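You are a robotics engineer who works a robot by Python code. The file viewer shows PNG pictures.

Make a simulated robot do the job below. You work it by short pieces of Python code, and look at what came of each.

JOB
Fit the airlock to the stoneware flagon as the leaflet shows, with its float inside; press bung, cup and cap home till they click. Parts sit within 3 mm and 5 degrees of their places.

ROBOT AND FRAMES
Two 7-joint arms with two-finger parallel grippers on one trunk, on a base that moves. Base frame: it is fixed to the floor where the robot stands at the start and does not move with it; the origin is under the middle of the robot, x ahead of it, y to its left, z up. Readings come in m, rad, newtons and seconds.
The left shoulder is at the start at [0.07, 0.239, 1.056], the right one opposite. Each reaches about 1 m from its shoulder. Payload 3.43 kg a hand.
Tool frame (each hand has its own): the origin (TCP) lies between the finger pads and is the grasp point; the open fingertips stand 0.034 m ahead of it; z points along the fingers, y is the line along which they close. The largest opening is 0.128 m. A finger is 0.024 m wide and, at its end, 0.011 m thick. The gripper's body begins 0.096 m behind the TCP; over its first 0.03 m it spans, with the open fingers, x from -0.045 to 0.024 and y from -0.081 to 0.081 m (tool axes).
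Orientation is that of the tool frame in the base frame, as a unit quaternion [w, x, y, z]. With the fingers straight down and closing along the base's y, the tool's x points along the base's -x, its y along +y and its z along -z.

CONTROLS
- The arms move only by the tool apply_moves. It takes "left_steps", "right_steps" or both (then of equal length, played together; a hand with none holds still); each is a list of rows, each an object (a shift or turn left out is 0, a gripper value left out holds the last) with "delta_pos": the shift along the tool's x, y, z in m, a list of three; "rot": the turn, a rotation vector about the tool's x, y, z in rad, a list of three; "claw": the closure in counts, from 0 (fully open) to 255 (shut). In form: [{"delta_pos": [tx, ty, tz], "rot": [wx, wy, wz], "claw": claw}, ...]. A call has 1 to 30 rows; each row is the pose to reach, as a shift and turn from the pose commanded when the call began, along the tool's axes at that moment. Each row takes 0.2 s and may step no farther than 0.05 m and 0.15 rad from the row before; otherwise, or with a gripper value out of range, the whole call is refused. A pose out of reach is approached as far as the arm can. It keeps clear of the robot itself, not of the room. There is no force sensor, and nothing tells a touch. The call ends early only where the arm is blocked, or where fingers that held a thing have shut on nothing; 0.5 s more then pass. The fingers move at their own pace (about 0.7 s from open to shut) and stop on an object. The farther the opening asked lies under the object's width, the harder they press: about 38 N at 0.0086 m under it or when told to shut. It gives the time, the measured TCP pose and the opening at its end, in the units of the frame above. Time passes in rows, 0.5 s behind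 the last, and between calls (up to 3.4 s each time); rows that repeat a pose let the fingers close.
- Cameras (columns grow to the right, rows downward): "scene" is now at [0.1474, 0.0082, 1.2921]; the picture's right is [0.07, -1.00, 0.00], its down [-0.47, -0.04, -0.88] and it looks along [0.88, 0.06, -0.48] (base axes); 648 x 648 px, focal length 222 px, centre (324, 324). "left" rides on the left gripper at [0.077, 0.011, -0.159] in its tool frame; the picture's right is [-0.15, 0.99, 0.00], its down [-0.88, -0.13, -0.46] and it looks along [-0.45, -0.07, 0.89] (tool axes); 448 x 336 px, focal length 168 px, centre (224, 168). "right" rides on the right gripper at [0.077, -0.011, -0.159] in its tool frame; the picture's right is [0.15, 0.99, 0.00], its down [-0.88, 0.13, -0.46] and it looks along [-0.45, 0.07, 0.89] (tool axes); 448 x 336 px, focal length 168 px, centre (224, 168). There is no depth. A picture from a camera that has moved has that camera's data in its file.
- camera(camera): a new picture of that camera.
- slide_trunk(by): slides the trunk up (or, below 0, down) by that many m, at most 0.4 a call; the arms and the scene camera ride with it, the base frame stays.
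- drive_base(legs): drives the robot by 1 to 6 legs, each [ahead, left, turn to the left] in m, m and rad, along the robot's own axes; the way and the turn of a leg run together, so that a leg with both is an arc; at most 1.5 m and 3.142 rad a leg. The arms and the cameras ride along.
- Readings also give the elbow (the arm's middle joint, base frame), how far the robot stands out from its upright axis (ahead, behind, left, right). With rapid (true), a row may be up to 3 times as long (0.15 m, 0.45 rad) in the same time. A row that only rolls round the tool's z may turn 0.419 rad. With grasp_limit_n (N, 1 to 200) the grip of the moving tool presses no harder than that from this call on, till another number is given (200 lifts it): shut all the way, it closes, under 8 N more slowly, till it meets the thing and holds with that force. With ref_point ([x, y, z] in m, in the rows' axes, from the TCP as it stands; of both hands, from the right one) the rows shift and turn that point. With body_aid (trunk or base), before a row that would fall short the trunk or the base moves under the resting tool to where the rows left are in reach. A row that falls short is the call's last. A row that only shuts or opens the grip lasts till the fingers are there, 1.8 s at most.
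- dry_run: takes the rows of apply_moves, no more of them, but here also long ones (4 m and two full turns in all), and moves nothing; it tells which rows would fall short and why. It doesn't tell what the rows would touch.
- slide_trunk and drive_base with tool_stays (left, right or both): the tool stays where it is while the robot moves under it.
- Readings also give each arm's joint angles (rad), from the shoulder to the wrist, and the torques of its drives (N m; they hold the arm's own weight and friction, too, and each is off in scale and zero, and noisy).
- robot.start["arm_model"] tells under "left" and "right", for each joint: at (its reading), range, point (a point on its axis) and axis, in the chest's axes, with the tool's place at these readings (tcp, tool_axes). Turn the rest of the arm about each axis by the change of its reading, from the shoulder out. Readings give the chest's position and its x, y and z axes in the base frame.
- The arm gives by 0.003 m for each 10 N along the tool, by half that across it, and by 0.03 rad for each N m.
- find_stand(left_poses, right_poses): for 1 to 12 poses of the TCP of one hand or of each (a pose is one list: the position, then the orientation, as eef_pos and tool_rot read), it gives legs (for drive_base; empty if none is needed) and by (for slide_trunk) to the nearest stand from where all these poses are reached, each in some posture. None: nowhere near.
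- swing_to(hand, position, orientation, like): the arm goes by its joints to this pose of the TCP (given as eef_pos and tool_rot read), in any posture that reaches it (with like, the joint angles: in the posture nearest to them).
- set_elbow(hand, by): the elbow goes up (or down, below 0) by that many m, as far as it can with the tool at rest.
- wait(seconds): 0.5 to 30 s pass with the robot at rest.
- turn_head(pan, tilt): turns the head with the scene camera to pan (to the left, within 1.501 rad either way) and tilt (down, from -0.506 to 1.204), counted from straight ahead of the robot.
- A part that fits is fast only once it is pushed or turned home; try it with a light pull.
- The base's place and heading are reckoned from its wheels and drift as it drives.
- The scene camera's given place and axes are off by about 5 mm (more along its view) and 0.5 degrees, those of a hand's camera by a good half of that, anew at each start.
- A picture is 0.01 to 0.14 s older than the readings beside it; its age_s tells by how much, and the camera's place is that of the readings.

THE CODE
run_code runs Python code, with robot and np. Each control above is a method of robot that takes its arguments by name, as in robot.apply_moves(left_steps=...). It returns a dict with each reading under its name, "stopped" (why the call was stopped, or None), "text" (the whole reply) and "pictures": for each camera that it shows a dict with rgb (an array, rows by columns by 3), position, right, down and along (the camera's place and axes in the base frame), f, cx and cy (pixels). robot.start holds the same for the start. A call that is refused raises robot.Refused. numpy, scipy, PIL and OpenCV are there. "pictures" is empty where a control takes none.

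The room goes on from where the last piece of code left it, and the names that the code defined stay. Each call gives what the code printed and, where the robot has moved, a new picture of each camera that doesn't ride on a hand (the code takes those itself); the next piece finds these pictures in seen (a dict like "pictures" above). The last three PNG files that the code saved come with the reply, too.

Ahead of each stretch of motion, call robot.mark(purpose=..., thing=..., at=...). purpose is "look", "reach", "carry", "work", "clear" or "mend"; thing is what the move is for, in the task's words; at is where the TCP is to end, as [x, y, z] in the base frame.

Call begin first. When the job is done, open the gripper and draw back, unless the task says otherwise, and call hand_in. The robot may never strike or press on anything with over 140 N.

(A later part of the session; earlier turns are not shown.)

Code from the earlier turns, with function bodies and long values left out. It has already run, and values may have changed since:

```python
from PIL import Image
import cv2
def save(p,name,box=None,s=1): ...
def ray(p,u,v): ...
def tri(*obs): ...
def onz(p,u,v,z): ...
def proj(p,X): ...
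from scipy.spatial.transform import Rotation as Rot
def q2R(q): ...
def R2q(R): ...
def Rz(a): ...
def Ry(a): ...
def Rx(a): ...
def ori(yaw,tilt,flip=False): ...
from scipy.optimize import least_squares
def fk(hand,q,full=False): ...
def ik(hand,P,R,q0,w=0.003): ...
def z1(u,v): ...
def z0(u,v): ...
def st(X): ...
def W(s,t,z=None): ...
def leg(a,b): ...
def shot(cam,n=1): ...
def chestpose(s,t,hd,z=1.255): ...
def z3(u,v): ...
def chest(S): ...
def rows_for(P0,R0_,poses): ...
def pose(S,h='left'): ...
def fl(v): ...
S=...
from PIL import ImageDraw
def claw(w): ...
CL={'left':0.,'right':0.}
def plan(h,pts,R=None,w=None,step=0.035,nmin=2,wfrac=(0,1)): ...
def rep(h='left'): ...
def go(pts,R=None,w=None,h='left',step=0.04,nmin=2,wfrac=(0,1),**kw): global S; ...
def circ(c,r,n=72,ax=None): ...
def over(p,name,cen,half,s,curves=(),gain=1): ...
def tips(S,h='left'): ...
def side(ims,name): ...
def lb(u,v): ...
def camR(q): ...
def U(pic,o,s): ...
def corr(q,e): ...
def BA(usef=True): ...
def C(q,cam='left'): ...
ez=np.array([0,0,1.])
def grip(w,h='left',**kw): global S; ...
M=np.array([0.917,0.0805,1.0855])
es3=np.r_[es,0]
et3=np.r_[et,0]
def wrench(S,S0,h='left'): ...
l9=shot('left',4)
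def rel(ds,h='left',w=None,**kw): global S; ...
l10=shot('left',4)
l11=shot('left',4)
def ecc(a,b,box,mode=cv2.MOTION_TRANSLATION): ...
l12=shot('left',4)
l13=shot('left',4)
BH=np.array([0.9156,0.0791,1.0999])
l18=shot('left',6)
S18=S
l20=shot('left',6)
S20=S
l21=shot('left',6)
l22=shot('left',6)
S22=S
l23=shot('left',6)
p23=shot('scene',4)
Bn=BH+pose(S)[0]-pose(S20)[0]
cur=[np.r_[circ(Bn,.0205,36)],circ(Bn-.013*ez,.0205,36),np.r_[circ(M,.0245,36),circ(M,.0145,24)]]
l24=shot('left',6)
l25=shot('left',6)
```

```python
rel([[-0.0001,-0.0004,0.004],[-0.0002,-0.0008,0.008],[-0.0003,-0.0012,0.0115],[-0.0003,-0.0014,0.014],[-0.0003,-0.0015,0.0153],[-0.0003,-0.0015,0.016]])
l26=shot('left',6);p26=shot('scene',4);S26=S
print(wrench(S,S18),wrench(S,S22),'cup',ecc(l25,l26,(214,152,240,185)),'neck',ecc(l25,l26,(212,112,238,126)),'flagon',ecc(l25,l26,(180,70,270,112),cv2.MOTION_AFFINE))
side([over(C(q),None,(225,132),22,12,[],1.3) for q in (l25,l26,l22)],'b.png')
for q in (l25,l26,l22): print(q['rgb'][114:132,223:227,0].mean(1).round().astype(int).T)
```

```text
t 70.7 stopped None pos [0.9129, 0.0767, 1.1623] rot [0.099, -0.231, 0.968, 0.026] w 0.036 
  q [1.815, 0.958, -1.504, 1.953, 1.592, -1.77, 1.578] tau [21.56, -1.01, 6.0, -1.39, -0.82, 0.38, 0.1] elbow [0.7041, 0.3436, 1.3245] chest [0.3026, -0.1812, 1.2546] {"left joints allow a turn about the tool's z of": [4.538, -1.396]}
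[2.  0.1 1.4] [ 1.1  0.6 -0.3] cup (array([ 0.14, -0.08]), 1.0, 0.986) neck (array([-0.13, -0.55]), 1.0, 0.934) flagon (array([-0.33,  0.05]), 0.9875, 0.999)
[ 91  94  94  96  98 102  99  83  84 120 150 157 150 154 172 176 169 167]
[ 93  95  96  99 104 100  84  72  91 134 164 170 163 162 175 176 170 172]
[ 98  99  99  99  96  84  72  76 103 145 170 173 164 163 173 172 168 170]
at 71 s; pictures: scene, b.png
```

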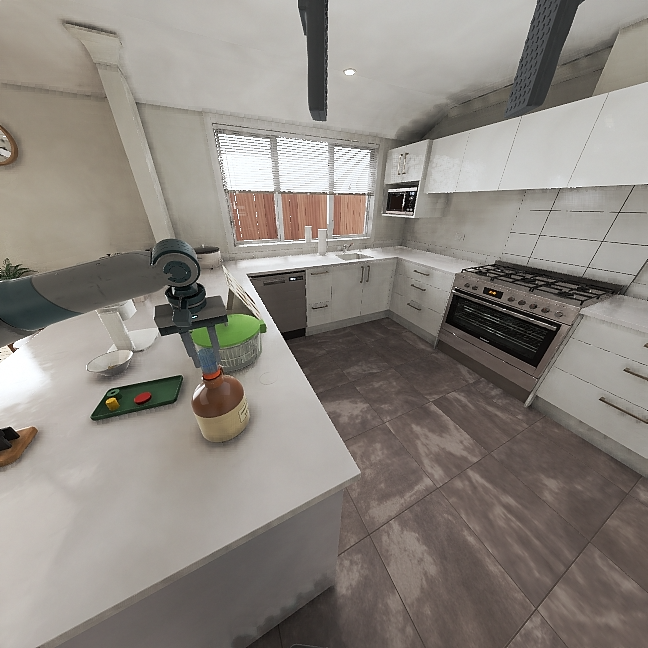

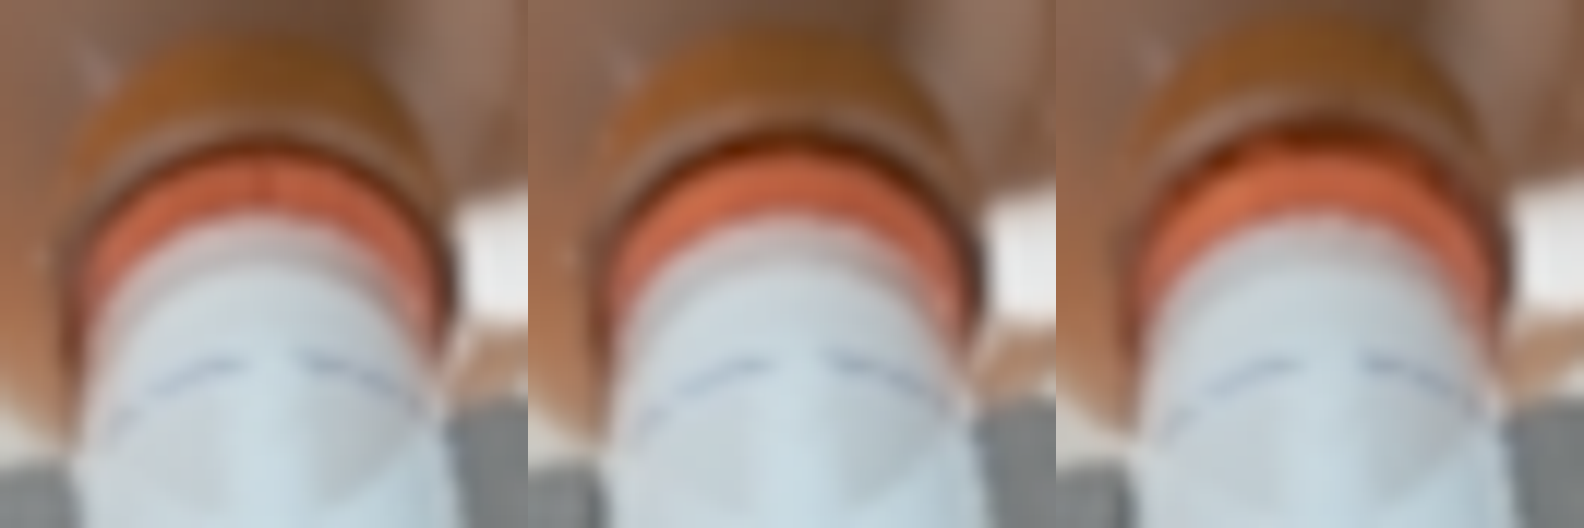

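```python
def track(a,b,init=None):
    ca=C(a);A=a['rgb'].astype(np.float32).mean(2)
    patches=[((10,20,50,70),0.0),((20,100,70,150),0.0),((60,150,100,200),0.0),((5,150,45,190),0.0),
             ((310,150,345,178),0.911),((345,148,385,178),0.925),((415,115,446,160),0.915),((280,140,305,165),0.91),
             ((205,70,245,90),1.0),((178,92,196,128),1.02),((254,92,272,128),1.02),((239,122,257,140),1.05),((212,106,238,119),1.065)]
    return patches
im=Image.fromarray(l25['rgb']).resize((1344,1008),Image.BICUBIC);d=ImageDraw.Draw(im)
for bx,z in track(l25,l25): d.rectangle([3*v for v in bx],outline='red')
im.save('a.png')
```

```text
at 71 s; pictures: a.png
```

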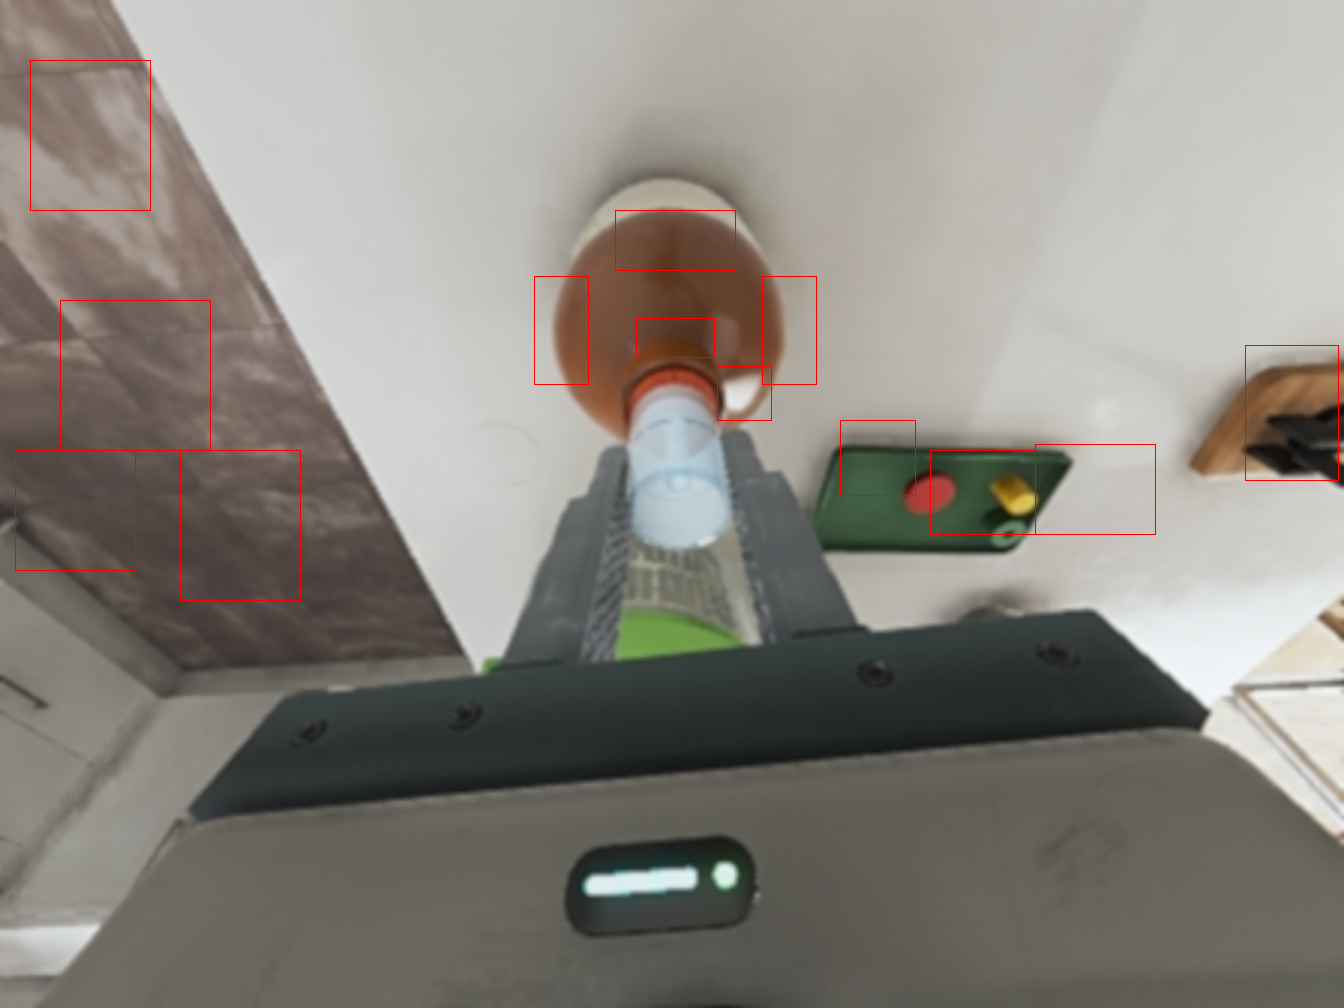

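```python
from scipy.ndimage import map_coordinates,gaussian_filter,spline_filter
def mkpts():
    G=[];ca=C(l25)
    def grid(x0,y0,x1,y1,z,stp=2):
        return np.array([onz(ca,u+.5,v+.5,z) for u in range(x0,x1,stp) for v in range(y0,y1,stp)])
    G+= [grid(8,20,45,95,0),grid(8,100,80,160,0),grid(40,160,110,205,0),grid(274,146,362,186,0.91),grid(394,118,440,162,0.915)]
    G.append(np.array([onz(ca,37+(154-37)*t+o,0+218*t,0.897) for t in np.linspace(.1,.9,70) for o in (-4,-2,-1,0,1,2,4)]))
    G.append(np.array([[M[0],M[1],1.01]+rr*(np.cos(a)*es3+np.sin(a)*et3) for a in np.radians(np.r_[55:115:2,245:305:2]) for rr in np.arange(.058,.074,.002)]))
    G.append(np.array([[M[0],M[1],1.005]+rr*(np.cos(a)*es3+np.sin(a)*et3) for a in np.radians(np.r_[150:210:2]) for rr in np.arange(.058,.074,.002)]))
    return G
GP=mkpts()
def track(a,b,z0=0):
    ca=C(a);A=spline_filter(gaussian_filter(a['rgb'].astype(float).mean(2),0.8));Bm=spline_filter(gaussian_filter(b['rgb'].astype(float).mean(2),0.8))
    def samp(I,X):
        uv=proj(ca,X)-.5;v=map_coordinates(I,[uv[:,1],uv[:,0]],order=3,prefilter=False,mode='nearest');return v-v.mean()
    ref=[samp(A,X) for X in GP]
    def f(x):
        Rm=Rot.from_rotvec(x[3:]*1e-3).as_matrix();o=[]
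        for X,r_ in zip(GP,ref):
            v=samp(Bm,M+(X-M-x[:3]*1e-3)@Rm);o.append(v*r_.std()/v.std()-r_)
        return np.concatenate(o)
    s=least_squares(f,[0,0,z0,0,0,0],loss='soft_l1',f_scale=2,diff_step=None,x_scale=1.)
    Q=np.stack([es3,et3,ez]);return np.round(Q@s.x[:3],2),np.round(Q@s.x[3:],1)
for n,q,z0 in (('l18 free',l18,24),('l20 21N',l20,0),('l21 32N',l21,0),('l22 pull',l22,5),('l23 free',l23,30),('l24 10N',l24,0),('l26 pull',l26,2)):
    print(n,track(l25,q,z0))
for n,q,z0 in (('l9 free',l9,13),('l11 33N',l11,0),('l12',l12,0),('l13',l13,0)):
    print(n,track(l10,q,z0))
```

```text
l18 free (array([ 0.64, -0.52, 23.69]), array([ 2.6,  9. , -1.2]))
l20 21N (array([-0.33,  0.14,  0.18]), array([2.8, 2.7, 0.2]))
l21 32N (array([-0.04, -0.02,  0.12]), array([ 1.7, -2.1,  3.5]))
l22 pull (array([ 0.46, -0.25,  4.34]), array([ 5.6, 10.8, -0.6]))
l23 free (array([ 0.92, -0.24, 30.6 ]), array([ 2.1,  8.6, -0.8]))
l24 10N (array([ 0.23, -0.09, -0.06]), array([ 1.6,  2.4, -0.1]))
l26 pull (array([ 0.33, -0.17,  1.55]), array([ 5.3, 13.9, -1.1]))
l9 free (array([ 0.76,  0.14, 12.32]), array([ 4. , -0.7, -0. ]))
l11 33N (array([-0.  , -0.05, -0.09]), array([ 3.6, -2.4,  1.9]))
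l12 (array([-0.  , -0.04, -0.16]), array([4.2, 2. , 2.4]))
l13 (array([-0.09, -0.01, -0.12]), array([4.4, 4.1, 3.1]))
at 71 s; pictures: none, as the robot has not moved
```

```python
R=pose(S)[1];cor=-0.0009*es3+0.0003*et3;rv=-0.005*et3
S=robot.apply_moves(left_steps=[dict(delta_pos=fl(R.T@(cor*f+z*ez)),rot=fl(R.T@rv*f)) for z,f in ((0.006,0.1),(0.017,0.5),(0.028,0.9),(0.034,1))]);rep()
l27=shot('left',3);S27=S;tr=track(l25,l27,35);print(tr)
h=tr[0][2]*1e-3;c0=-(tr[0][0]-0.2)*1e-3*es3-tr[0][1]*1e-3*et3
def pz(o): return np.array([0.02*max(o,0),0.11*max(o,0),-o])
rel([c0*0.5-0.007*ez,c0-0.017*ez,c0-(h-0.010)*ez,c0-(h-0.003)*ez]+[c0-h*ez+pz(o) for o in (0.002,0.007,0.012,0.017,0.021,0.0235)])
l28=shot('left',4);S28=S
print(wrench(S,S18),track(l25,l28),'cup',ecc(l25,l28,(214,152,240,185)),'neck',ecc(l25,l28,(212,112,238,126)))
```

```text
t 72.0 stopped None pos [0.91, 0.077, 1.1965] rot [0.101, -0.232, 0.967, 0.025] w 0.036 
  q [1.881, 0.946, -1.501, 1.923, 1.641, -1.808, 1.566] tau [20.83, -2.39, 5.57, -1.93, -0.27, 0.01, 0.04] elbow [0.702, 0.3383, 1.3398] chest [0.3026, -0.1812, 1.2542] {"left joints allow a turn about the tool's z of": [4.538, -1.396]}
(array([-0.08,  0.01, 36.49]), array([ 2.2,  9.3, -0.7]))
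t 74.5 stopped None pos [0.911, 0.0764, 1.1597] rot [0.114, -0.232, 0.966, 0.025] w 0.0358 
  q [1.808, 0.965, -1.513, 1.969, 1.56, -1.754, 1.587] tau [-3.03, -0.55, -5.41, 1.13, 2.68, 0.91, 0.02] elbow [0.7035, 0.3423, 1.321] chest [0.2963, -0.183, 1.2549] {"left joints allow a turn about the tool's z of": [4.538, -1.396]}
[ -1.5  -3.6 -37.4] (array([ 0.9, -0. , -1.2]), array([ -0. , -15.1,   3.8])) cup (array([0.14, 0.49]), 1.0, 0.981) neck (array([ 0.11, -0.21]), 1.0, 0.967)
at 74 s; pictures: scene
```

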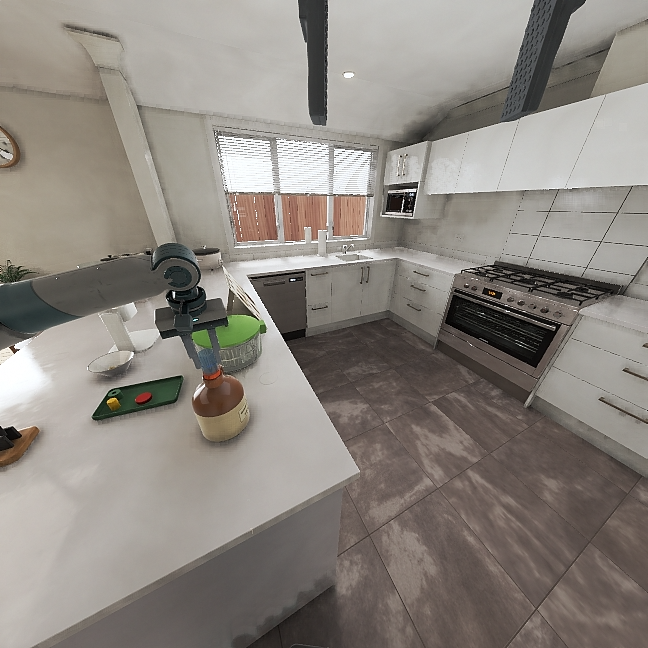

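```python
R=pose(S)[1];d1=-pz(0.015)-0.0006*es3;rv=-0.012*et3
S=robot.apply_moves(left_steps=[dict(delta_pos=fl(R.T@(d1*f)),rot=fl(R.T@rv*f)) for f in (0.35,0.7,1)]);rep()
l29=shot('left',4);S29=S
print(wrench(S,S18),track(l25,l29),'cup',ecc(l25,l29,(214,152,240,185)),'neck',ecc(l25,l29,(212,112,238,126)))
d2=-pz(0.0085)-0.0004*es3
rel([0.4*d2,0.8*d2,d2+0.001*ez,d2+0.003*ez],grasp_limit_n=5)
l30=shot('left',4);p30=shot('scene',4);S30=S
print(wrench(S,S18),track(l25,l30),'cup',ecc(l25,l30,(214,152,240,185)),'neck',ecc(l25,l30,(212,112,238,126)))
side([over(C(q),None,(225,132),22,12,[],1.3) for q in (l28,l29,l30)],'b.png')
for q in (l28,l29,l30): print(q['rgb'][114:132,223:227,0].mean(1).round().astype(int).T)
```

```text
t 75.3 stopped None pos [0.9113, 0.0763, 1.1595] rot [0.112, -0.232, 0.966, 0.026] w 0.036 
  q [1.812, 0.963, -1.51, 1.972, 1.566, -1.761, 1.592] tau [12.88, -0.8, 1.95, -0.95, -0.06, 0.45, 0.07] elbow [0.6999, 0.3445, 1.3202] chest [0.2984, -0.1823, 1.2545] {"left joints allow a turn about the tool's z of": [4.538, -1.396]}
[  2.3  -0.1 -12.4] (array([ 0.88,  0.02, -1.45]), array([  2.4, -12.8,   1.9])) cup (array([-0.03,  0.6 ]), 1.0, 0.979) neck (array([ 0.09, -0.18]), 1.0, 0.968)
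t 76.7 stopped None pos [0.911, 0.0766, 1.1636] rot [0.111, -0.232, 0.966, 0.026] w 0.0366 
  q [1.836, 0.962, -1.525, 1.974, 1.58, -1.759, 1.593] tau [20.31, -1.9, 5.83, -0.96, -0.2, -0.03, 0.11] elbow [0.6977, 0.3402, 1.3277] chest [0.3027, -0.1813, 1.2544] {"left joints allow a turn about the tool's z of": [4.538, -1.396]}
[-0.9  0.   0.9] (array([ 1.27, -0.07,  3.11]), array([  2.7, -11. ,   1.6])) cup (array([-0.14,  1.22]), 1.0, 0.975) neck (array([-0.03, -1.14]), 1.0, 0.894)
[ 92  94  96  99 102 106 102  84  87 122 147 152 147 152 170 179 176 176]
[ 93  95  97  99 101 103  99  84  89 127 156 162 155 151 165 174 170 171]
[ 96  97  98 100 104 106  99 101 117 142 168 174 170 156 156 170 169 162]
at 77 s; pictures: scene, b.png
```

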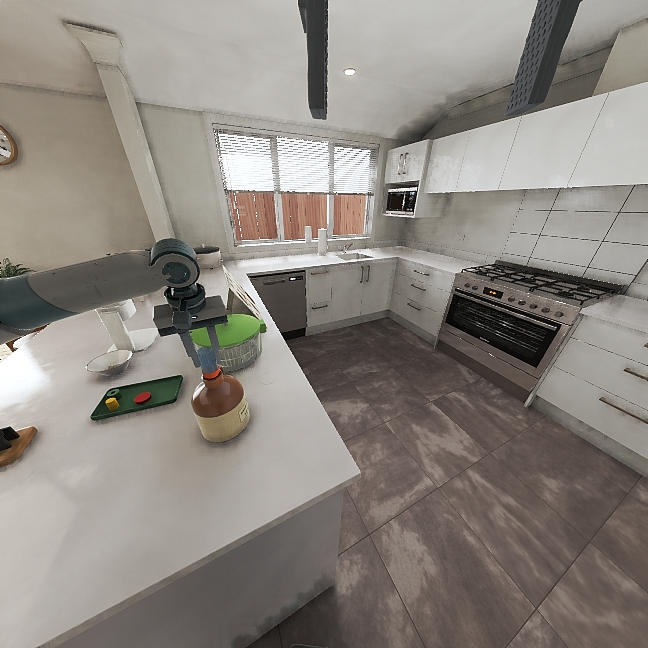

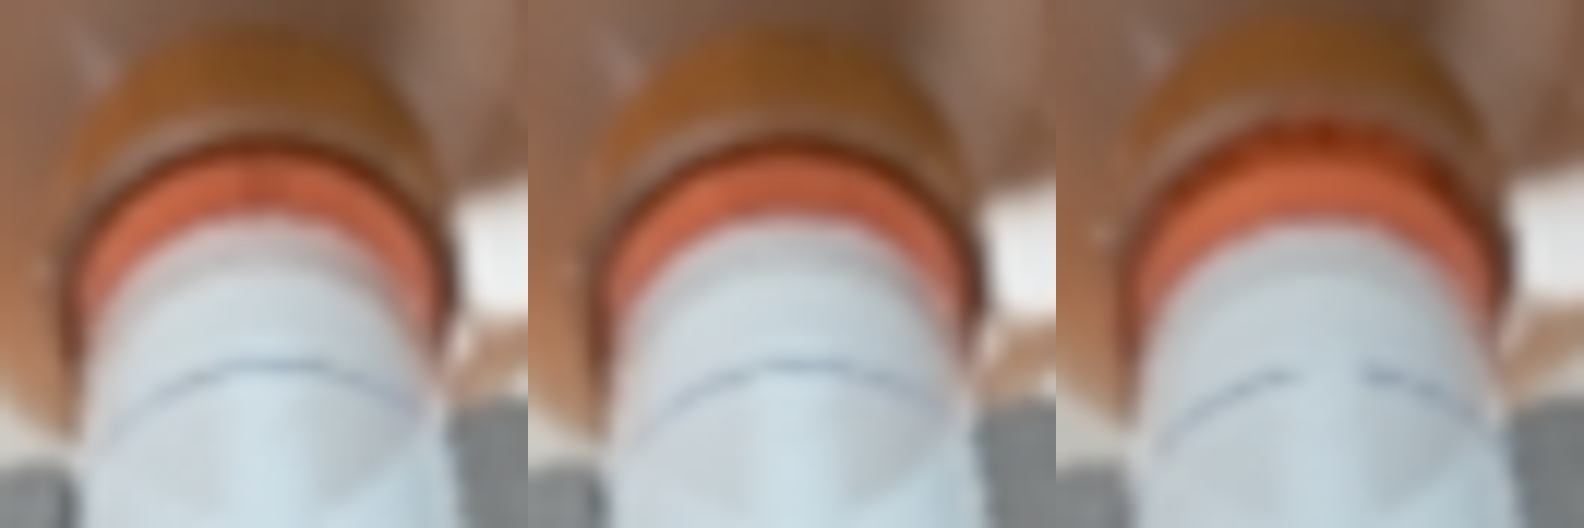

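```python
robot.mark(purpose="mend",thing="bung",at=[0.9135,0.078,1.1245])
P,R=pose(S);fw=np.array([np.cos(np.radians(27)),np.sin(np.radians(27)),0]);lat=np.cross(ez,fw)
ang=np.radians(12.9-4)
seq=[(-0.003,0,None),(-0.0055,0,None),(-0.006,0,0.044),(-0.006,0,0.052),(-0.010,0.15,0.052),(-0.019,0.5,0.052),(-0.029,0.85,0.052),(-0.036,1,0.052),(-0.0387,1,0.052)]
rows=[]
for z,f,w in seq:
    row=dict(delta_pos=fl(R.T@(z*ez+0.0022*f*fw)),rot=fl(R.T@(lat*ang*f)))
    if w: row['claw']=int(claw(w))
    rows.append(row)
S=robot.apply_moves(left_steps=rows);CL['left']=claw(0.052);rep()
l31=shot('left',4);p31=shot('scene',4);S31=S
print(track(l10,l31))
cur=[tips(S),np.r_[circ(BH,.0205,36)],circ(BH-.013*ez,.0205,36),circ(BH+.059*ez,.0184,36)]
side([over(C(l31),None,(226,168),45,9,cur,1.2),over(C(p31,'scene'),None,(208,364),22,18,cur,1.2)],'a.png')
```

```text
t 79.0 stopped None pos [0.9131, 0.0771, 1.1245] rot [0.034, -0.233, 0.972, 0.008] w 0.0529 
  q [1.754, 0.965, -1.525, 1.881, 1.658, -1.719, 1.52] tau [20.73, -0.16, 5.61, -0.65, -0.14, 0.14, 0.13] elbow [0.7049, 0.3411, 1.3035] chest [0.3026, -0.1814, 1.2544] {"left joints allow a turn about the tool's z of": [4.363, -1.396]}
(array([-1.26, -1.07, -0.18]), array([ 4.1,  0.1, 35.4]))
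at 79 s; pictures: scene, a.png
```

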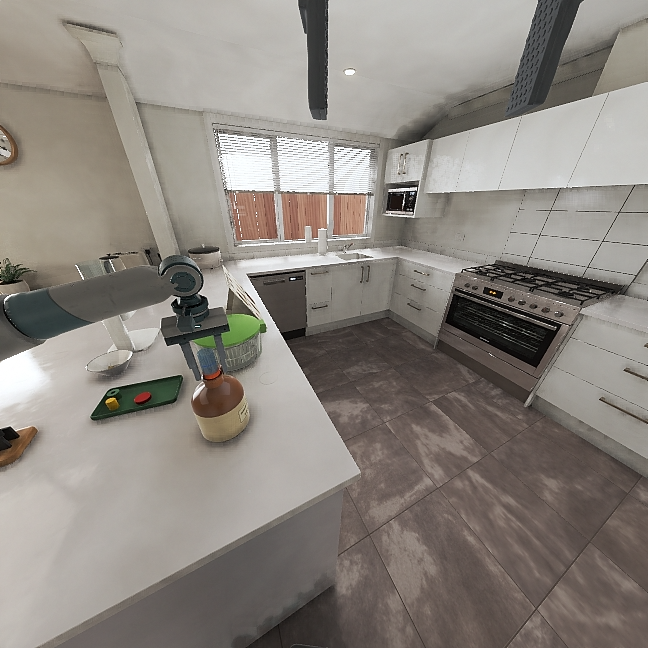

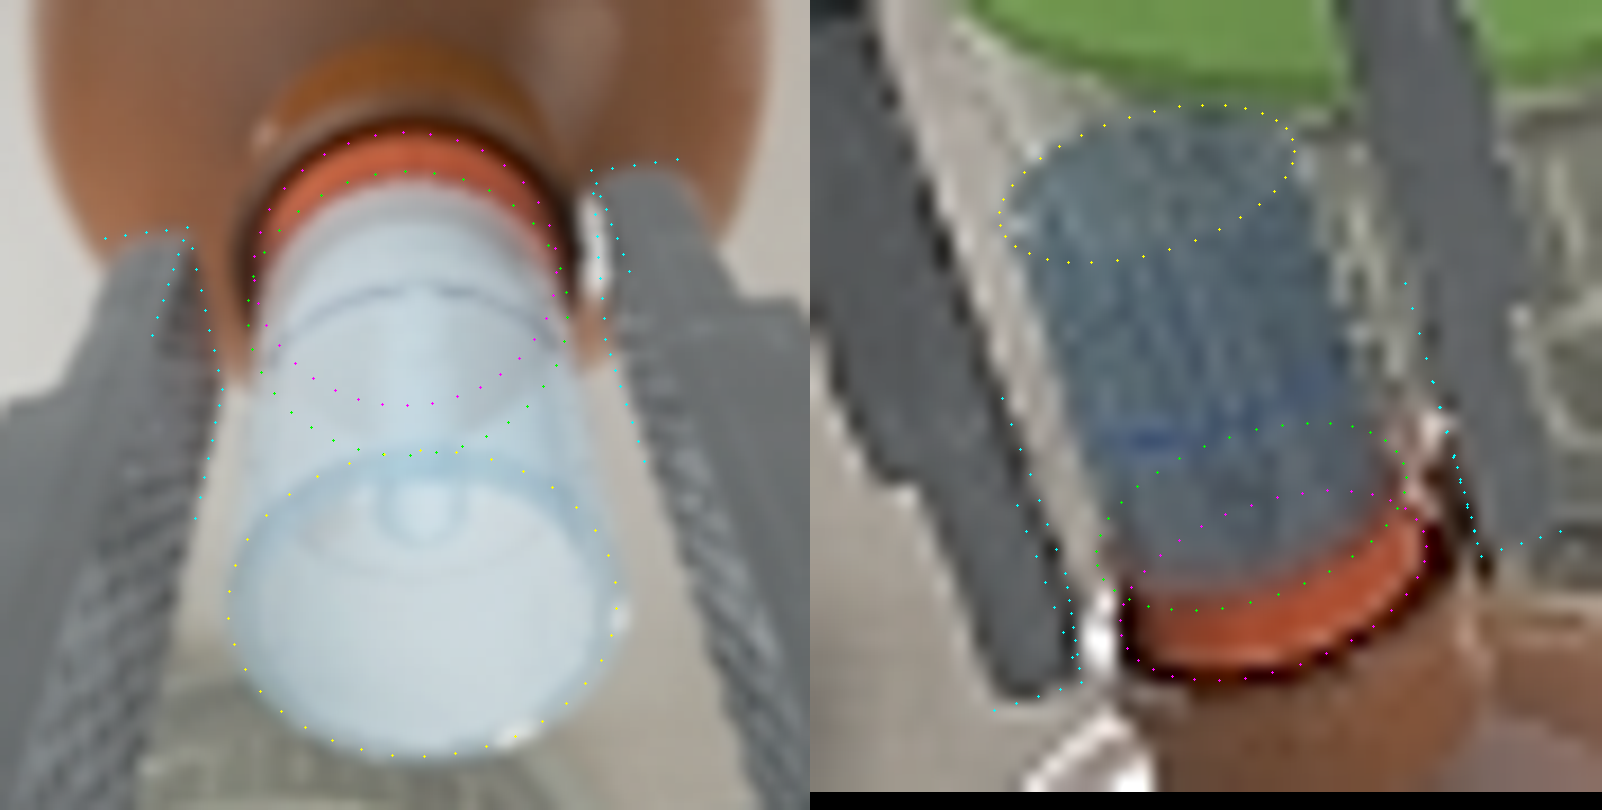

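```python
d=0.001*et3-0.001*ez
rel([d,d],w=[0.047,0.0],grasp_limit_n=200)
l32=shot('left',4);S32=S
print(wrench(S,S31),track(l10,l32))
rel([0.006,0.018,0.034,0.047,0.053])
l33=shot('left',4);p33=shot('scene',4);S33=S
print(wrench(S,S31),track(l32,l33,53),'cup',ecc(l32,l33,(214,172,240,210)))
side([over(C(l32),None,(226,168),45,6,[],1.2),over(C(l33),None,(226,160),55,5,[],1.2),over(C(p33,'scene'),None,(206,358),28,10,[],1.2)],'a.png')
```

```text
t 79.9 stopped None pos [0.9133, 0.0786, 1.1246] rot [0.034, -0.231, 0.972, 0.007] w 0.0374 
  q [1.752, 0.967, -1.524, 1.881, 1.658, -1.721, 1.511] tau [19.06, -0.49, 5.09, -0.91, -0.08, 0.18, 0.05] elbow [0.7017, 0.3436, 1.3047] chest [0.3022, -0.1814, 1.2544] {"left joints allow a turn about the tool's z of": [4.363, -1.396]}
[ 0.3 -0.1 -2.2] (array([-1.47,  0.09, -0.21]), array([ 3.1,  1.9, 30.3]))
t 81.3 stopped None pos [0.9118, 0.08, 1.1764] rot [0.034, -0.231, 0.972, 0.007] w 0.0374 
  q [1.833, 0.946, -1.499, 1.834, 1.724, -1.796, 1.499] tau [21.39, -2.12, 5.89, -1.41, 0.04, 0.03, 0.06] elbow [0.7044, 0.3376, 1.3294] chest [0.3014, -0.1815, 1.2556] {"left joints allow a turn about the tool's z of": [4.363, -1.396]}
[-0.2 -0.5  1.5] (array([ 0.27,  0.41, 51.8 ]), array([ 0.7, -0.1,  0. ])) cup (array([-0.48, -0.28]), 1.0, 0.966)
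at 81 s; pictures: scene, a.png
```

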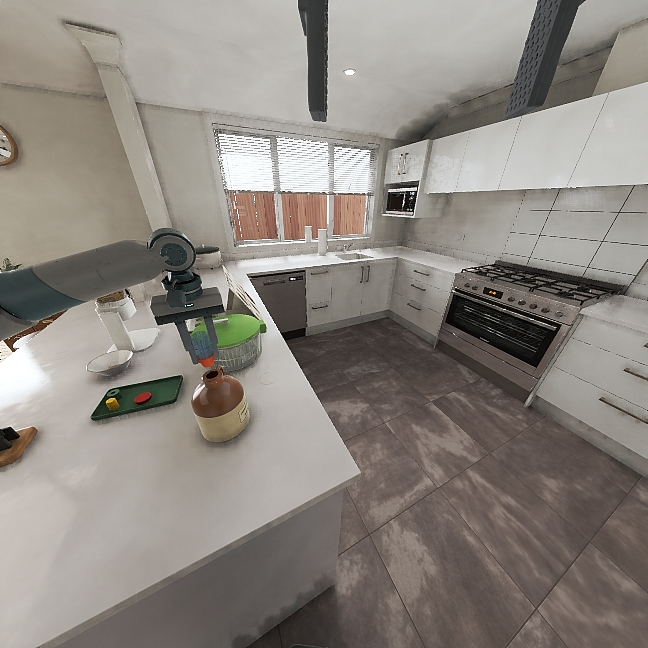

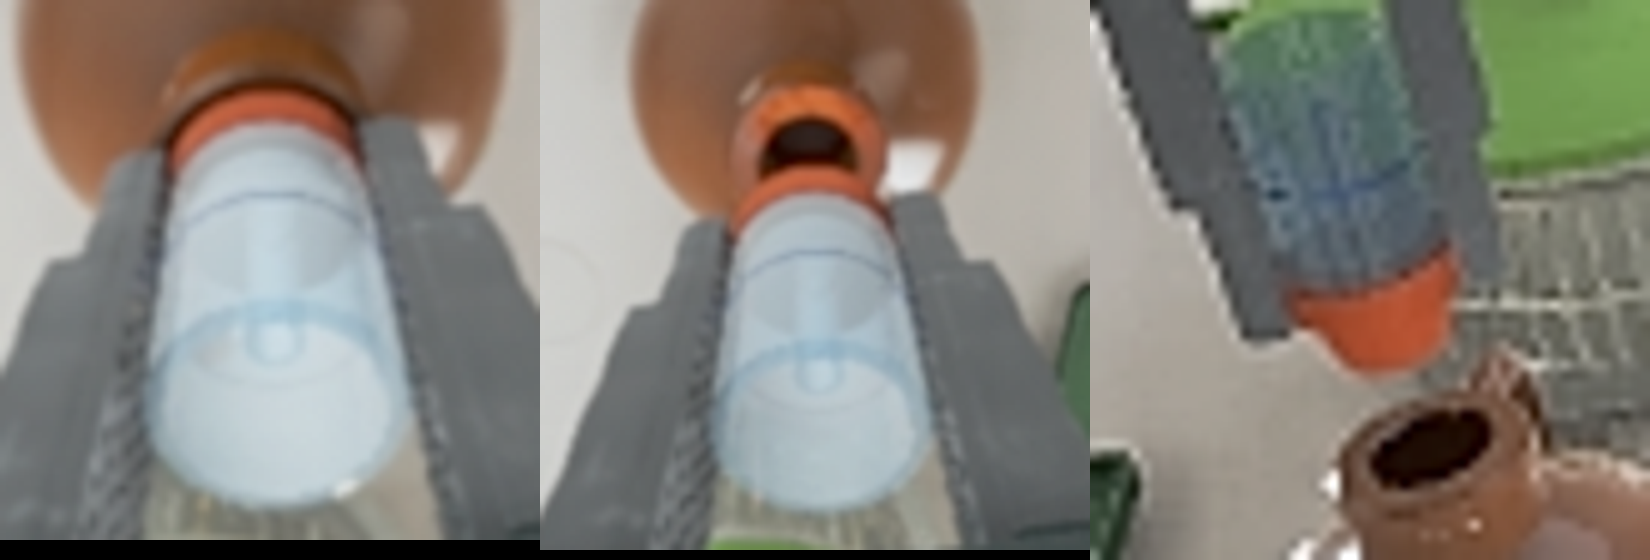

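```python
robot.mark(purpose="work",thing="bung",at=[0.9133,0.0786,1.1246])
h=0.0518;c0=-0.00027*es3-0.00041*et3
rel([c0*0.5-0.008*ez,c0-0.022*ez,c0-(h-0.016)*ez,c0-(h-0.008)*ez,c0-(h-0.003)*ez]+[c0-h*ez+pz(o) for o in (0.001,0.004,0.007,0.010)])
l34=shot('left',4);S34=S
print(wrench(S,S31),track(l32,l34),'cup',ecc(l33,l34,(214,172,240,210)))
rel([pz(o) for o in (0.003,0.006,0.009)])
l35=shot('left',4);S35=S
print(wrench(S,S31),track(l32,l35),'cup',ecc(l33,l35,(214,172,240,210)))
rel([-pz(o) for o in (0.005,0.010,0.015,0.019)]+[-pz(0.019)+0.0015*ez,-pz(0.019)+0.0028*ez])
l36=shot('left',4);S36=S
print(wrench(S,S31),track(l32,l36),'cup',ecc(l33,l36,(214,172,240,210)))
side([over(C(q),None,(225,140),22,12,[],1.3) for q in (l34,l35,l36)],'b.png')
```

```text
t 83.4 stopped None pos [0.9117, 0.0784, 1.1242] rot [0.035, -0.231, 0.972, 0.007] w 0.0374 
  q [1.744, 0.967, -1.518, 1.878, 1.653, -1.721, 1.51] tau [10.08, -0.64, 1.14, -0.29, 0.34, 0.25, 0.04] elbow [0.7019, 0.3435, 1.3061] chest [0.2996, -0.183, 1.2553] {"left joints allow a turn about the tool's z of": [4.363, -1.396]}
[  0.   -0.9 -16. ] (array([-0.24, -0.07, -0.07]), array([ 0.3, -1.7, -0.1])) cup (array([0.29, 0.26]), 1.0, 0.971)
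t 84.4 stopped None pos [0.9118, 0.0785, 1.1242] rot [0.033, -0.231, 0.972, 0.006] w 0.0374 
  q [1.738, 0.965, -1.517, 1.869, 1.651, -1.721, 1.501] tau [2.53, -0.94, -2.88, 0.33, 0.25, 0.64, 0.1] elbow [0.7036, 0.3445, 1.303] chest [0.2968, -0.1819, 1.2566] {"left joints allow a turn about the tool's z of": [4.363, -1.396]}
[  1.7  -1.9 -29.4] (array([-0.25, -0.09, -0.12]), array([-0. , -0.6, -0.3])) cup (array([0.27, 0.36]), 1.0, 0.966)
t 85.9 stopped None pos [0.9146, 0.0784, 1.1283] rot [0.033, -0.231, 0.972, 0.007] w 0.0374 
  q [1.77, 0.965, -1.536, 1.876, 1.669, -1.719, 1.51] tau [21.34, -1.15, 5.9, -1.04, -0.26, 0.14, 0.07] elbow [0.7039, 0.3431, 1.3088] chest [0.302, -0.1817, 1.2543] {"left joints allow a turn about the tool's z of": [4.363, -1.396]}
[ 0.6 -0.1  1. ] (array([ 0.24, -0.38,  3.66]), array([0.6, 1.3, 0. ])) cup (array([0.18, 0.29]), 1.0, 0.971)
at 86 s; pictures: scene, b.png
```

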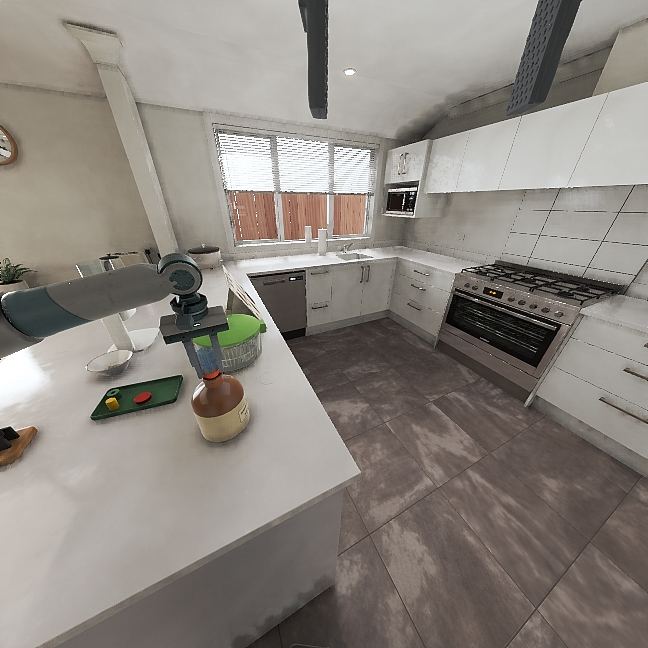

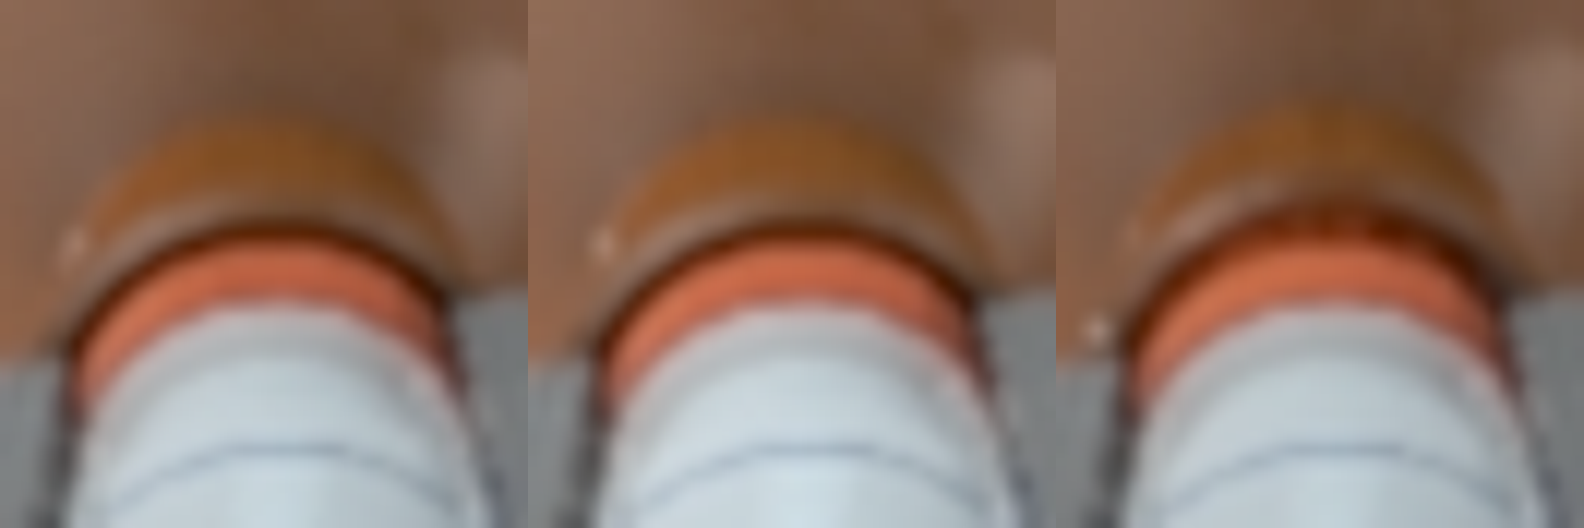

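```python
rel([0.006,0.016,0.024,0.027])
l37=shot('left',3);tr=track(l32,l37,30);print(tr)
h=tr[0][2]*1e-3;c0=-(tr[0][0]+0.2)*1e-3*es3-(tr[0][1]+0.1)*1e-3*et3
rel([c0*0.5-0.007*ez,c0-0.016*ez,c0-(h-0.007)*ez,c0-(h-0.002)*ez]+[c0-h*ez+pz(o) for o in (0.003,0.009,0.015,0.021,0.026,0.030,0.032)])
l38=shot('left',4);S38=S
print(wrench(S,S31),track(l32,l38),'cup',ecc(l35,l38,(214,172,240,210)),'bung',ecc(l35,l38,(212,133,240,150)))
side([over(C(q),None,(225,140),22,12,[],1.3) for q in (l35,l38)]+[over(shot('scene',3),None,(210,372),20,13,[],1.3)],'b.png')
```

```text
t 87.1 stopped None pos [0.9131, 0.0784, 1.1555] rot [0.033, -0.231, 0.972, 0.006] w 0.0374 
  q [1.803, 0.955, -1.513, 1.857, 1.7, -1.763, 1.506] tau [21.54, -1.89, 6.09, -1.3, 0.06, 0.0, 0.09] elbow [0.707, 0.3378, 1.3186] chest [0.3022, -0.1817, 1.2544] {"left joints allow a turn about the tool's z of": [4.363, -1.396]}
(array([-0.17, -0.65, 30.15]), array([ 0.2, -0. , -0.2]))
t 89.5 stopped None pos [0.9136, 0.078, 1.1244] rot [0.036, -0.231, 0.972, 0.007] w 0.0374 
  q [1.738, 0.967, -1.518, 1.864, 1.648, -1.716, 1.496] tau [-11.44, -0.42, -9.33, 2.11, 1.48, 0.42, 0.11] elbow [0.7051, 0.3455, 1.3043] chest [0.2957, -0.1844, 1.2549] {"left joints allow a turn about the tool's z of": [4.363, -1.396]}
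[ -1.6  -3.  -50.5] (array([ 0.08,  0.06, -0.14]), array([-1.5, -4.8, -0.7])) cup (array([-0.09, -0.11]), 1.0, 0.995) bung (array([ 0.14, -0.11]), 1.0, 0.995)
at 90 s; pictures: scene, b.png
```

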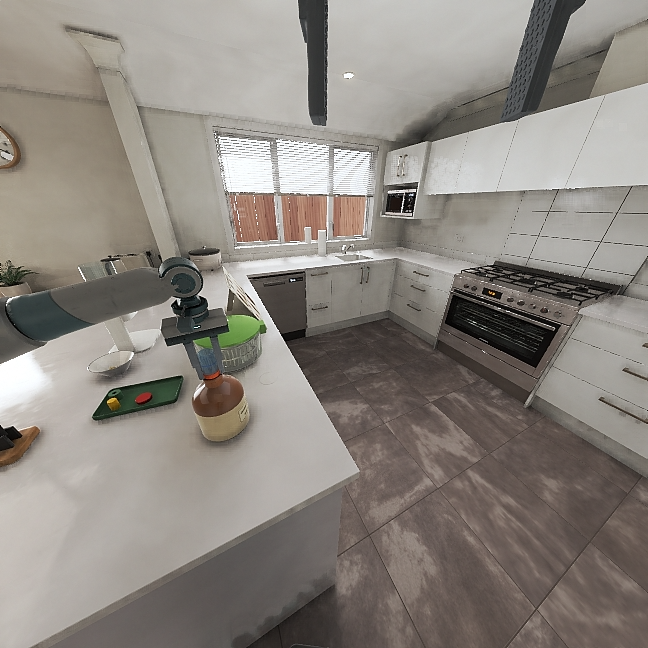

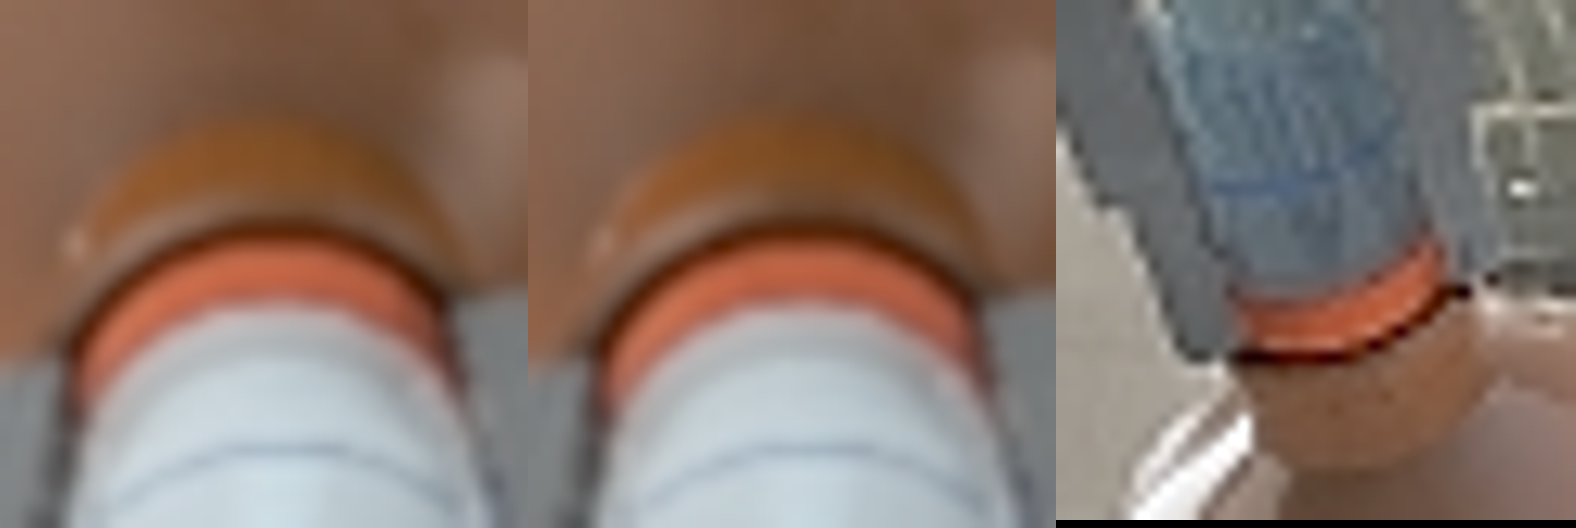

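```python
rel([-pz(o) for o in (0.006,0.013,0.019,0.024,0.0275,0.0295)])
print(wrench(S,S31),track(l32,shot('left',3)))
for i in range(4):
    rel([[0,-0.0001,0.0007],[0,-0.0001,0.0014]])
    f_=wrench(S,S31);l39=shot('left',3);tr=track(l32,l39);print('==',f_,tr)
    if f_[2]>3.3 or tr[0][2]>0.7: break
S39=S
```

```text
t 91.0 stopped None pos [0.9139, 0.0781, 1.1244] rot [0.032, -0.232, 0.972, 0.007] w 0.0374 
  q [1.758, 0.969, -1.532, 1.878, 1.662, -1.714, 1.508] tau [18.67, 0.18, 4.89, -0.92, -0.56, 0.09, 0.06] elbow [0.7034, 0.3461, 1.3042] chest [0.3013, -0.1814, 1.2556] {"left joints allow a turn about the tool's z of": [4.363, -1.396]}
[ 1.6  1.  -3. ] (array([ 0.02,  0.01, -0.06]), array([-0.1,  1.9, -0.5]))
t 91.6 stopped None pos [0.9139, 0.0782, 1.1245] rot [0.034, -0.231, 0.972, 0.006] w 0.0374 
  q [1.758, 0.97, -1.532, 1.88, 1.662, -1.712, 1.508] tau [19.46, -0.73, 5.06, -1.04, -0.24, -0.15, 0.12] elbow [0.7026, 0.3441, 1.3053] chest [0.3016, -0.1813, 1.2559] {"left joints allow a turn about the tool's z of": [4.363, -1.396]}
== [ 0.1  0.9 -1.5] (array([0.2 , 0.07, 0.06]), array([-1.6,  0.7, -0.4]))
t 92.1 stopped None pos [0.9139, 0.0781, 1.1246] rot [0.033, -0.231, 0.972, 0.007] w 0.0374 
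  q [1.758, 0.969, -1.532, 1.88, 1.662, -1.714, 1.51] tau [20.47, -0.03, 5.36, -1.45, -0.11, -0.16, 0.03] elbow [0.7036, 0.3426, 1.3056] chest [0.3018, -0.181, 1.2559] {"left joints allow a turn about the tool's z of": [4.363, -1.396]}
== [-0.1  1.2 -0. ] (array([0.19, 0.05, 0.05]), array([-0.4,  0.4, -0.2]))
t 92.8 stopped None pos [0.9126, 0.0786, 1.1261] rot [0.032, -0.231, 0.972, 0.007] w 0.0374 
  q [1.759, 0.97, -1.531, 1.883, 1.663, -1.716, 1.513] tau [21.9, -0.91, 6.09, -1.37, -0.17, -0.3, 0.05] elbow [0.7034, 0.3459, 1.3066] chest [0.3023, -0.1826, 1.2553] {"left joints allow a turn about the tool's z of": [4.363, -1.396]}
== [-0.4  1.3  2.5] (array([-0.05,  0.25,  0.63]), array([-1.1,  0.9, -0.1]))
t 93.7 stopped None pos [0.9118, 0.0783, 1.1282] rot [0.033, -0.232, 0.972, 0.006] w 0.0374 
  q [1.763, 0.969, -1.529, 1.883, 1.663, -1.719, 1.513] tau [21.29, -0.15, 5.78, -0.74, 0.01, -0.02, 0.07] elbow [0.7021, 0.3407, 1.3074] chest [0.3022, -0.1825, 1.2553] {"left joints allow a turn about the tool's z of": [4.363, -1.396]}
== [-0.8  0.3  1.1] (array([-0.13,  0.28,  2.57]), array([-0.4, -0. , -0.1]))
at 94 s; pictures: scene
```

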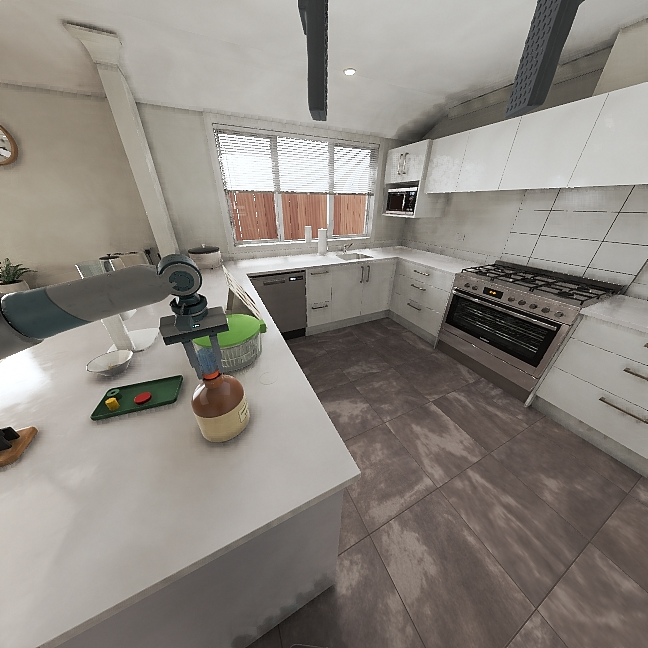

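```python
AX=np.array([0.9155,0.0793,1.0852])
for yaw in (65,80):
    RR=ori(yaw,75);GR=AX+0.0165*ez-0.024*RR[:,2];pre=GR-0.07*RR[:,2]
    rows=plan('right',[[0.76,-0.20,1.33],pre-0.06*RR[:,2],pre],RR,w=0.06)
    print(yaw,len(rows),pre,robot.dry_run(right_steps=rows)['text'])
    cp,cR=chest(S);q=np.array(S['right_joint angles']);P0,Ra=pose(S,'right')
    for i,rw in enumerate(rows):
        q,e=ik('right',cR.T@(P0+Ra@rw['delta_pos']-cp),cR.T@Ra@Rot.from_rotvec(rw['rot']).as_matrix(),q,0.002)
        if i%4==0 or i==len(rows)-1:
            pts=fk('right',q,True)[2];print(q,round(e,4),cp+cR@pts[3],cp+cR@pts[5])
```

```text
65 23 [ 0.8771 -0.003   1.126 ] every row is in reach
[ 2.7469  0.2426 -1.7235  1.2848 -0.4825  1.9702 -1.9607] 0.0 [ 0.4955 -0.5218  1.6447] [ 0.6491 -0.2687  1.8081]
[ 2.684   0.3403 -1.6867  1.582  -0.626   1.6374 -2.0051] 0.0 [ 0.5092 -0.5648  1.6259] [ 0.6439 -0.2738  1.7332]
[ 2.5489  0.4332 -1.6935  1.9582 -0.9466  1.1535 -2.0067] 0.0 [ 0.5455 -0.6078  1.5872] [ 0.6467 -0.2856  1.6038]
[ 2.328   0.4105 -1.8077  2.2131 -1.6674  0.7183 -1.763 ] 0.0 [ 0.6178 -0.6085  1.5285] [ 0.6707 -0.2849  1.4456]
[ 1.8745  0.3357 -1.7708  2.1925 -2.4756  0.6931 -1.6399] 0.0 [ 0.7189 -0.5904  1.3734] [ 0.7158 -0.2607  1.2982]
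[ 1.588   0.2509 -1.7364  1.9939 -2.8423  0.5258 -1.7666] 0.0 [ 0.7482 -0.5581  1.2573] [ 0.7652 -0.2246  1.204 ]
[ 1.4973  0.2193 -1.676   1.9167 -2.8423  0.4688 -1.9008] 0.0 [ 0.7507 -0.5447  1.2208] [ 0.7808 -0.2096  1.1871]
80 24 [ 0.8997 -0.0101  1.126 ] every row is in reach
[ 2.7458  0.2431 -1.7224  1.2833 -0.4808  1.9711 -1.9624] 0.0 [ 0.4959 -0.5221  1.6445] [ 0.6494 -0.2693  1.8084]
[ 2.6735  0.3456 -1.6768  1.5658 -0.6082  1.6498 -2.0275] 0.0 [ 0.5122 -0.5673  1.6236] [ 0.6477 -0.2791  1.7373]
[ 2.5138  0.4557 -1.6605  1.9188 -0.8843  1.1857 -2.0997] 0.0 [ 0.5529 -0.6177  1.5768] [ 0.6583 -0.2986  1.6145]
[ 2.2692  0.4795 -1.7553  2.1362 -1.3988  0.706  -2.1192] 0.0 [ 0.6206 -0.6364  1.5049] [ 0.6995 -0.3102  1.4631]
[ 1.9119  0.4176 -1.7963  2.0602 -1.9739  0.3994 -2.1818] 0.0 [ 0.7003 -0.622   1.3839] [ 0.7706 -0.2975  1.3197]
[ 1.7274  0.2865 -1.8833  1.8129 -2.1545  0.0501 -2.3951] 0.0 [ 0.7394 -0.5732  1.3109] [ 0.8381 -0.2641  1.2159]
[ 1.6904  0.1954 -1.9189  1.6881 -2.2091 -0.0968 -2.4397] 0.0 [ 0.7525 -0.5364  1.2952] [ 0.8601 -0.2346  1.1871]
at 94 s; pictures: scene
```

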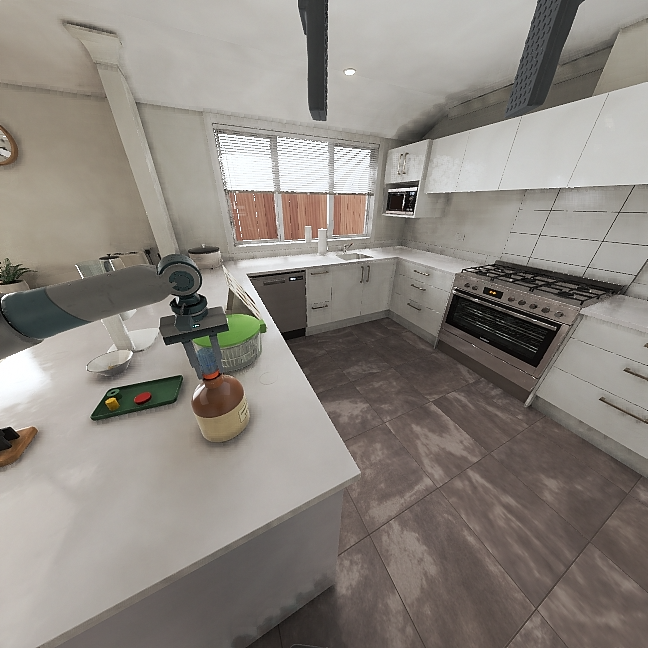

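```python
RR=ori(80,75);GR=AX+0.0165*ez-0.024*RR[:,2];pre=GR-0.075*RR[:,2]
robot.mark(purpose="mend",thing="bung",at=fl(GR))
go([[0.76,-0.20,1.33],pre-0.06*RR[:,2],pre],RR,w=0.062,h='right')
r40=shot('right',6);p40=shot('scene',3);l40=shot('left',4);S40=S
print(S['left_eef_pos'],wrench(S,S31))
save(r40,'a.png',None,3)
c=proj(C(r40,'right'),AX+0.02*ez);print(c)
cur=[tips(S,'left'),circ(AX,.0245,24),circ(AX+0.0166*ez,.0205,24)]
side([over(C(r40,'right'),None,c,40,10,cur,1.2),over(C(r40,'right'),None,c,40,10,[],1.2)],'b.png')
over(C(l40),'c.png',(190,140),70,7,[tips(S,'right')],1.2)
```

```text
t 99.0 stopped None pos [0.8981, -0.0162, 1.1252] rot [0.463, -0.512, 0.608, 0.392] w 0.0621 
  q [1.695, 0.215, -1.911, 1.717, -2.234, -0.082, -2.419] tau [24.9, 0.66, 11.91, -0.69, 0.13, -1.08, -0.2] elbow [0.7492, -0.546, 1.2994] chest [0.3023, -0.1825, 1.2553] {"right joints allow a turn about the tool's z of": [5.76, -1.047]}
[0.9117, 0.0783, 1.1281] [-0.8  0.4  0.9]
[223.5838 140.4762]
at 99 s; pictures: scene, a.png, b.png, c.png
```

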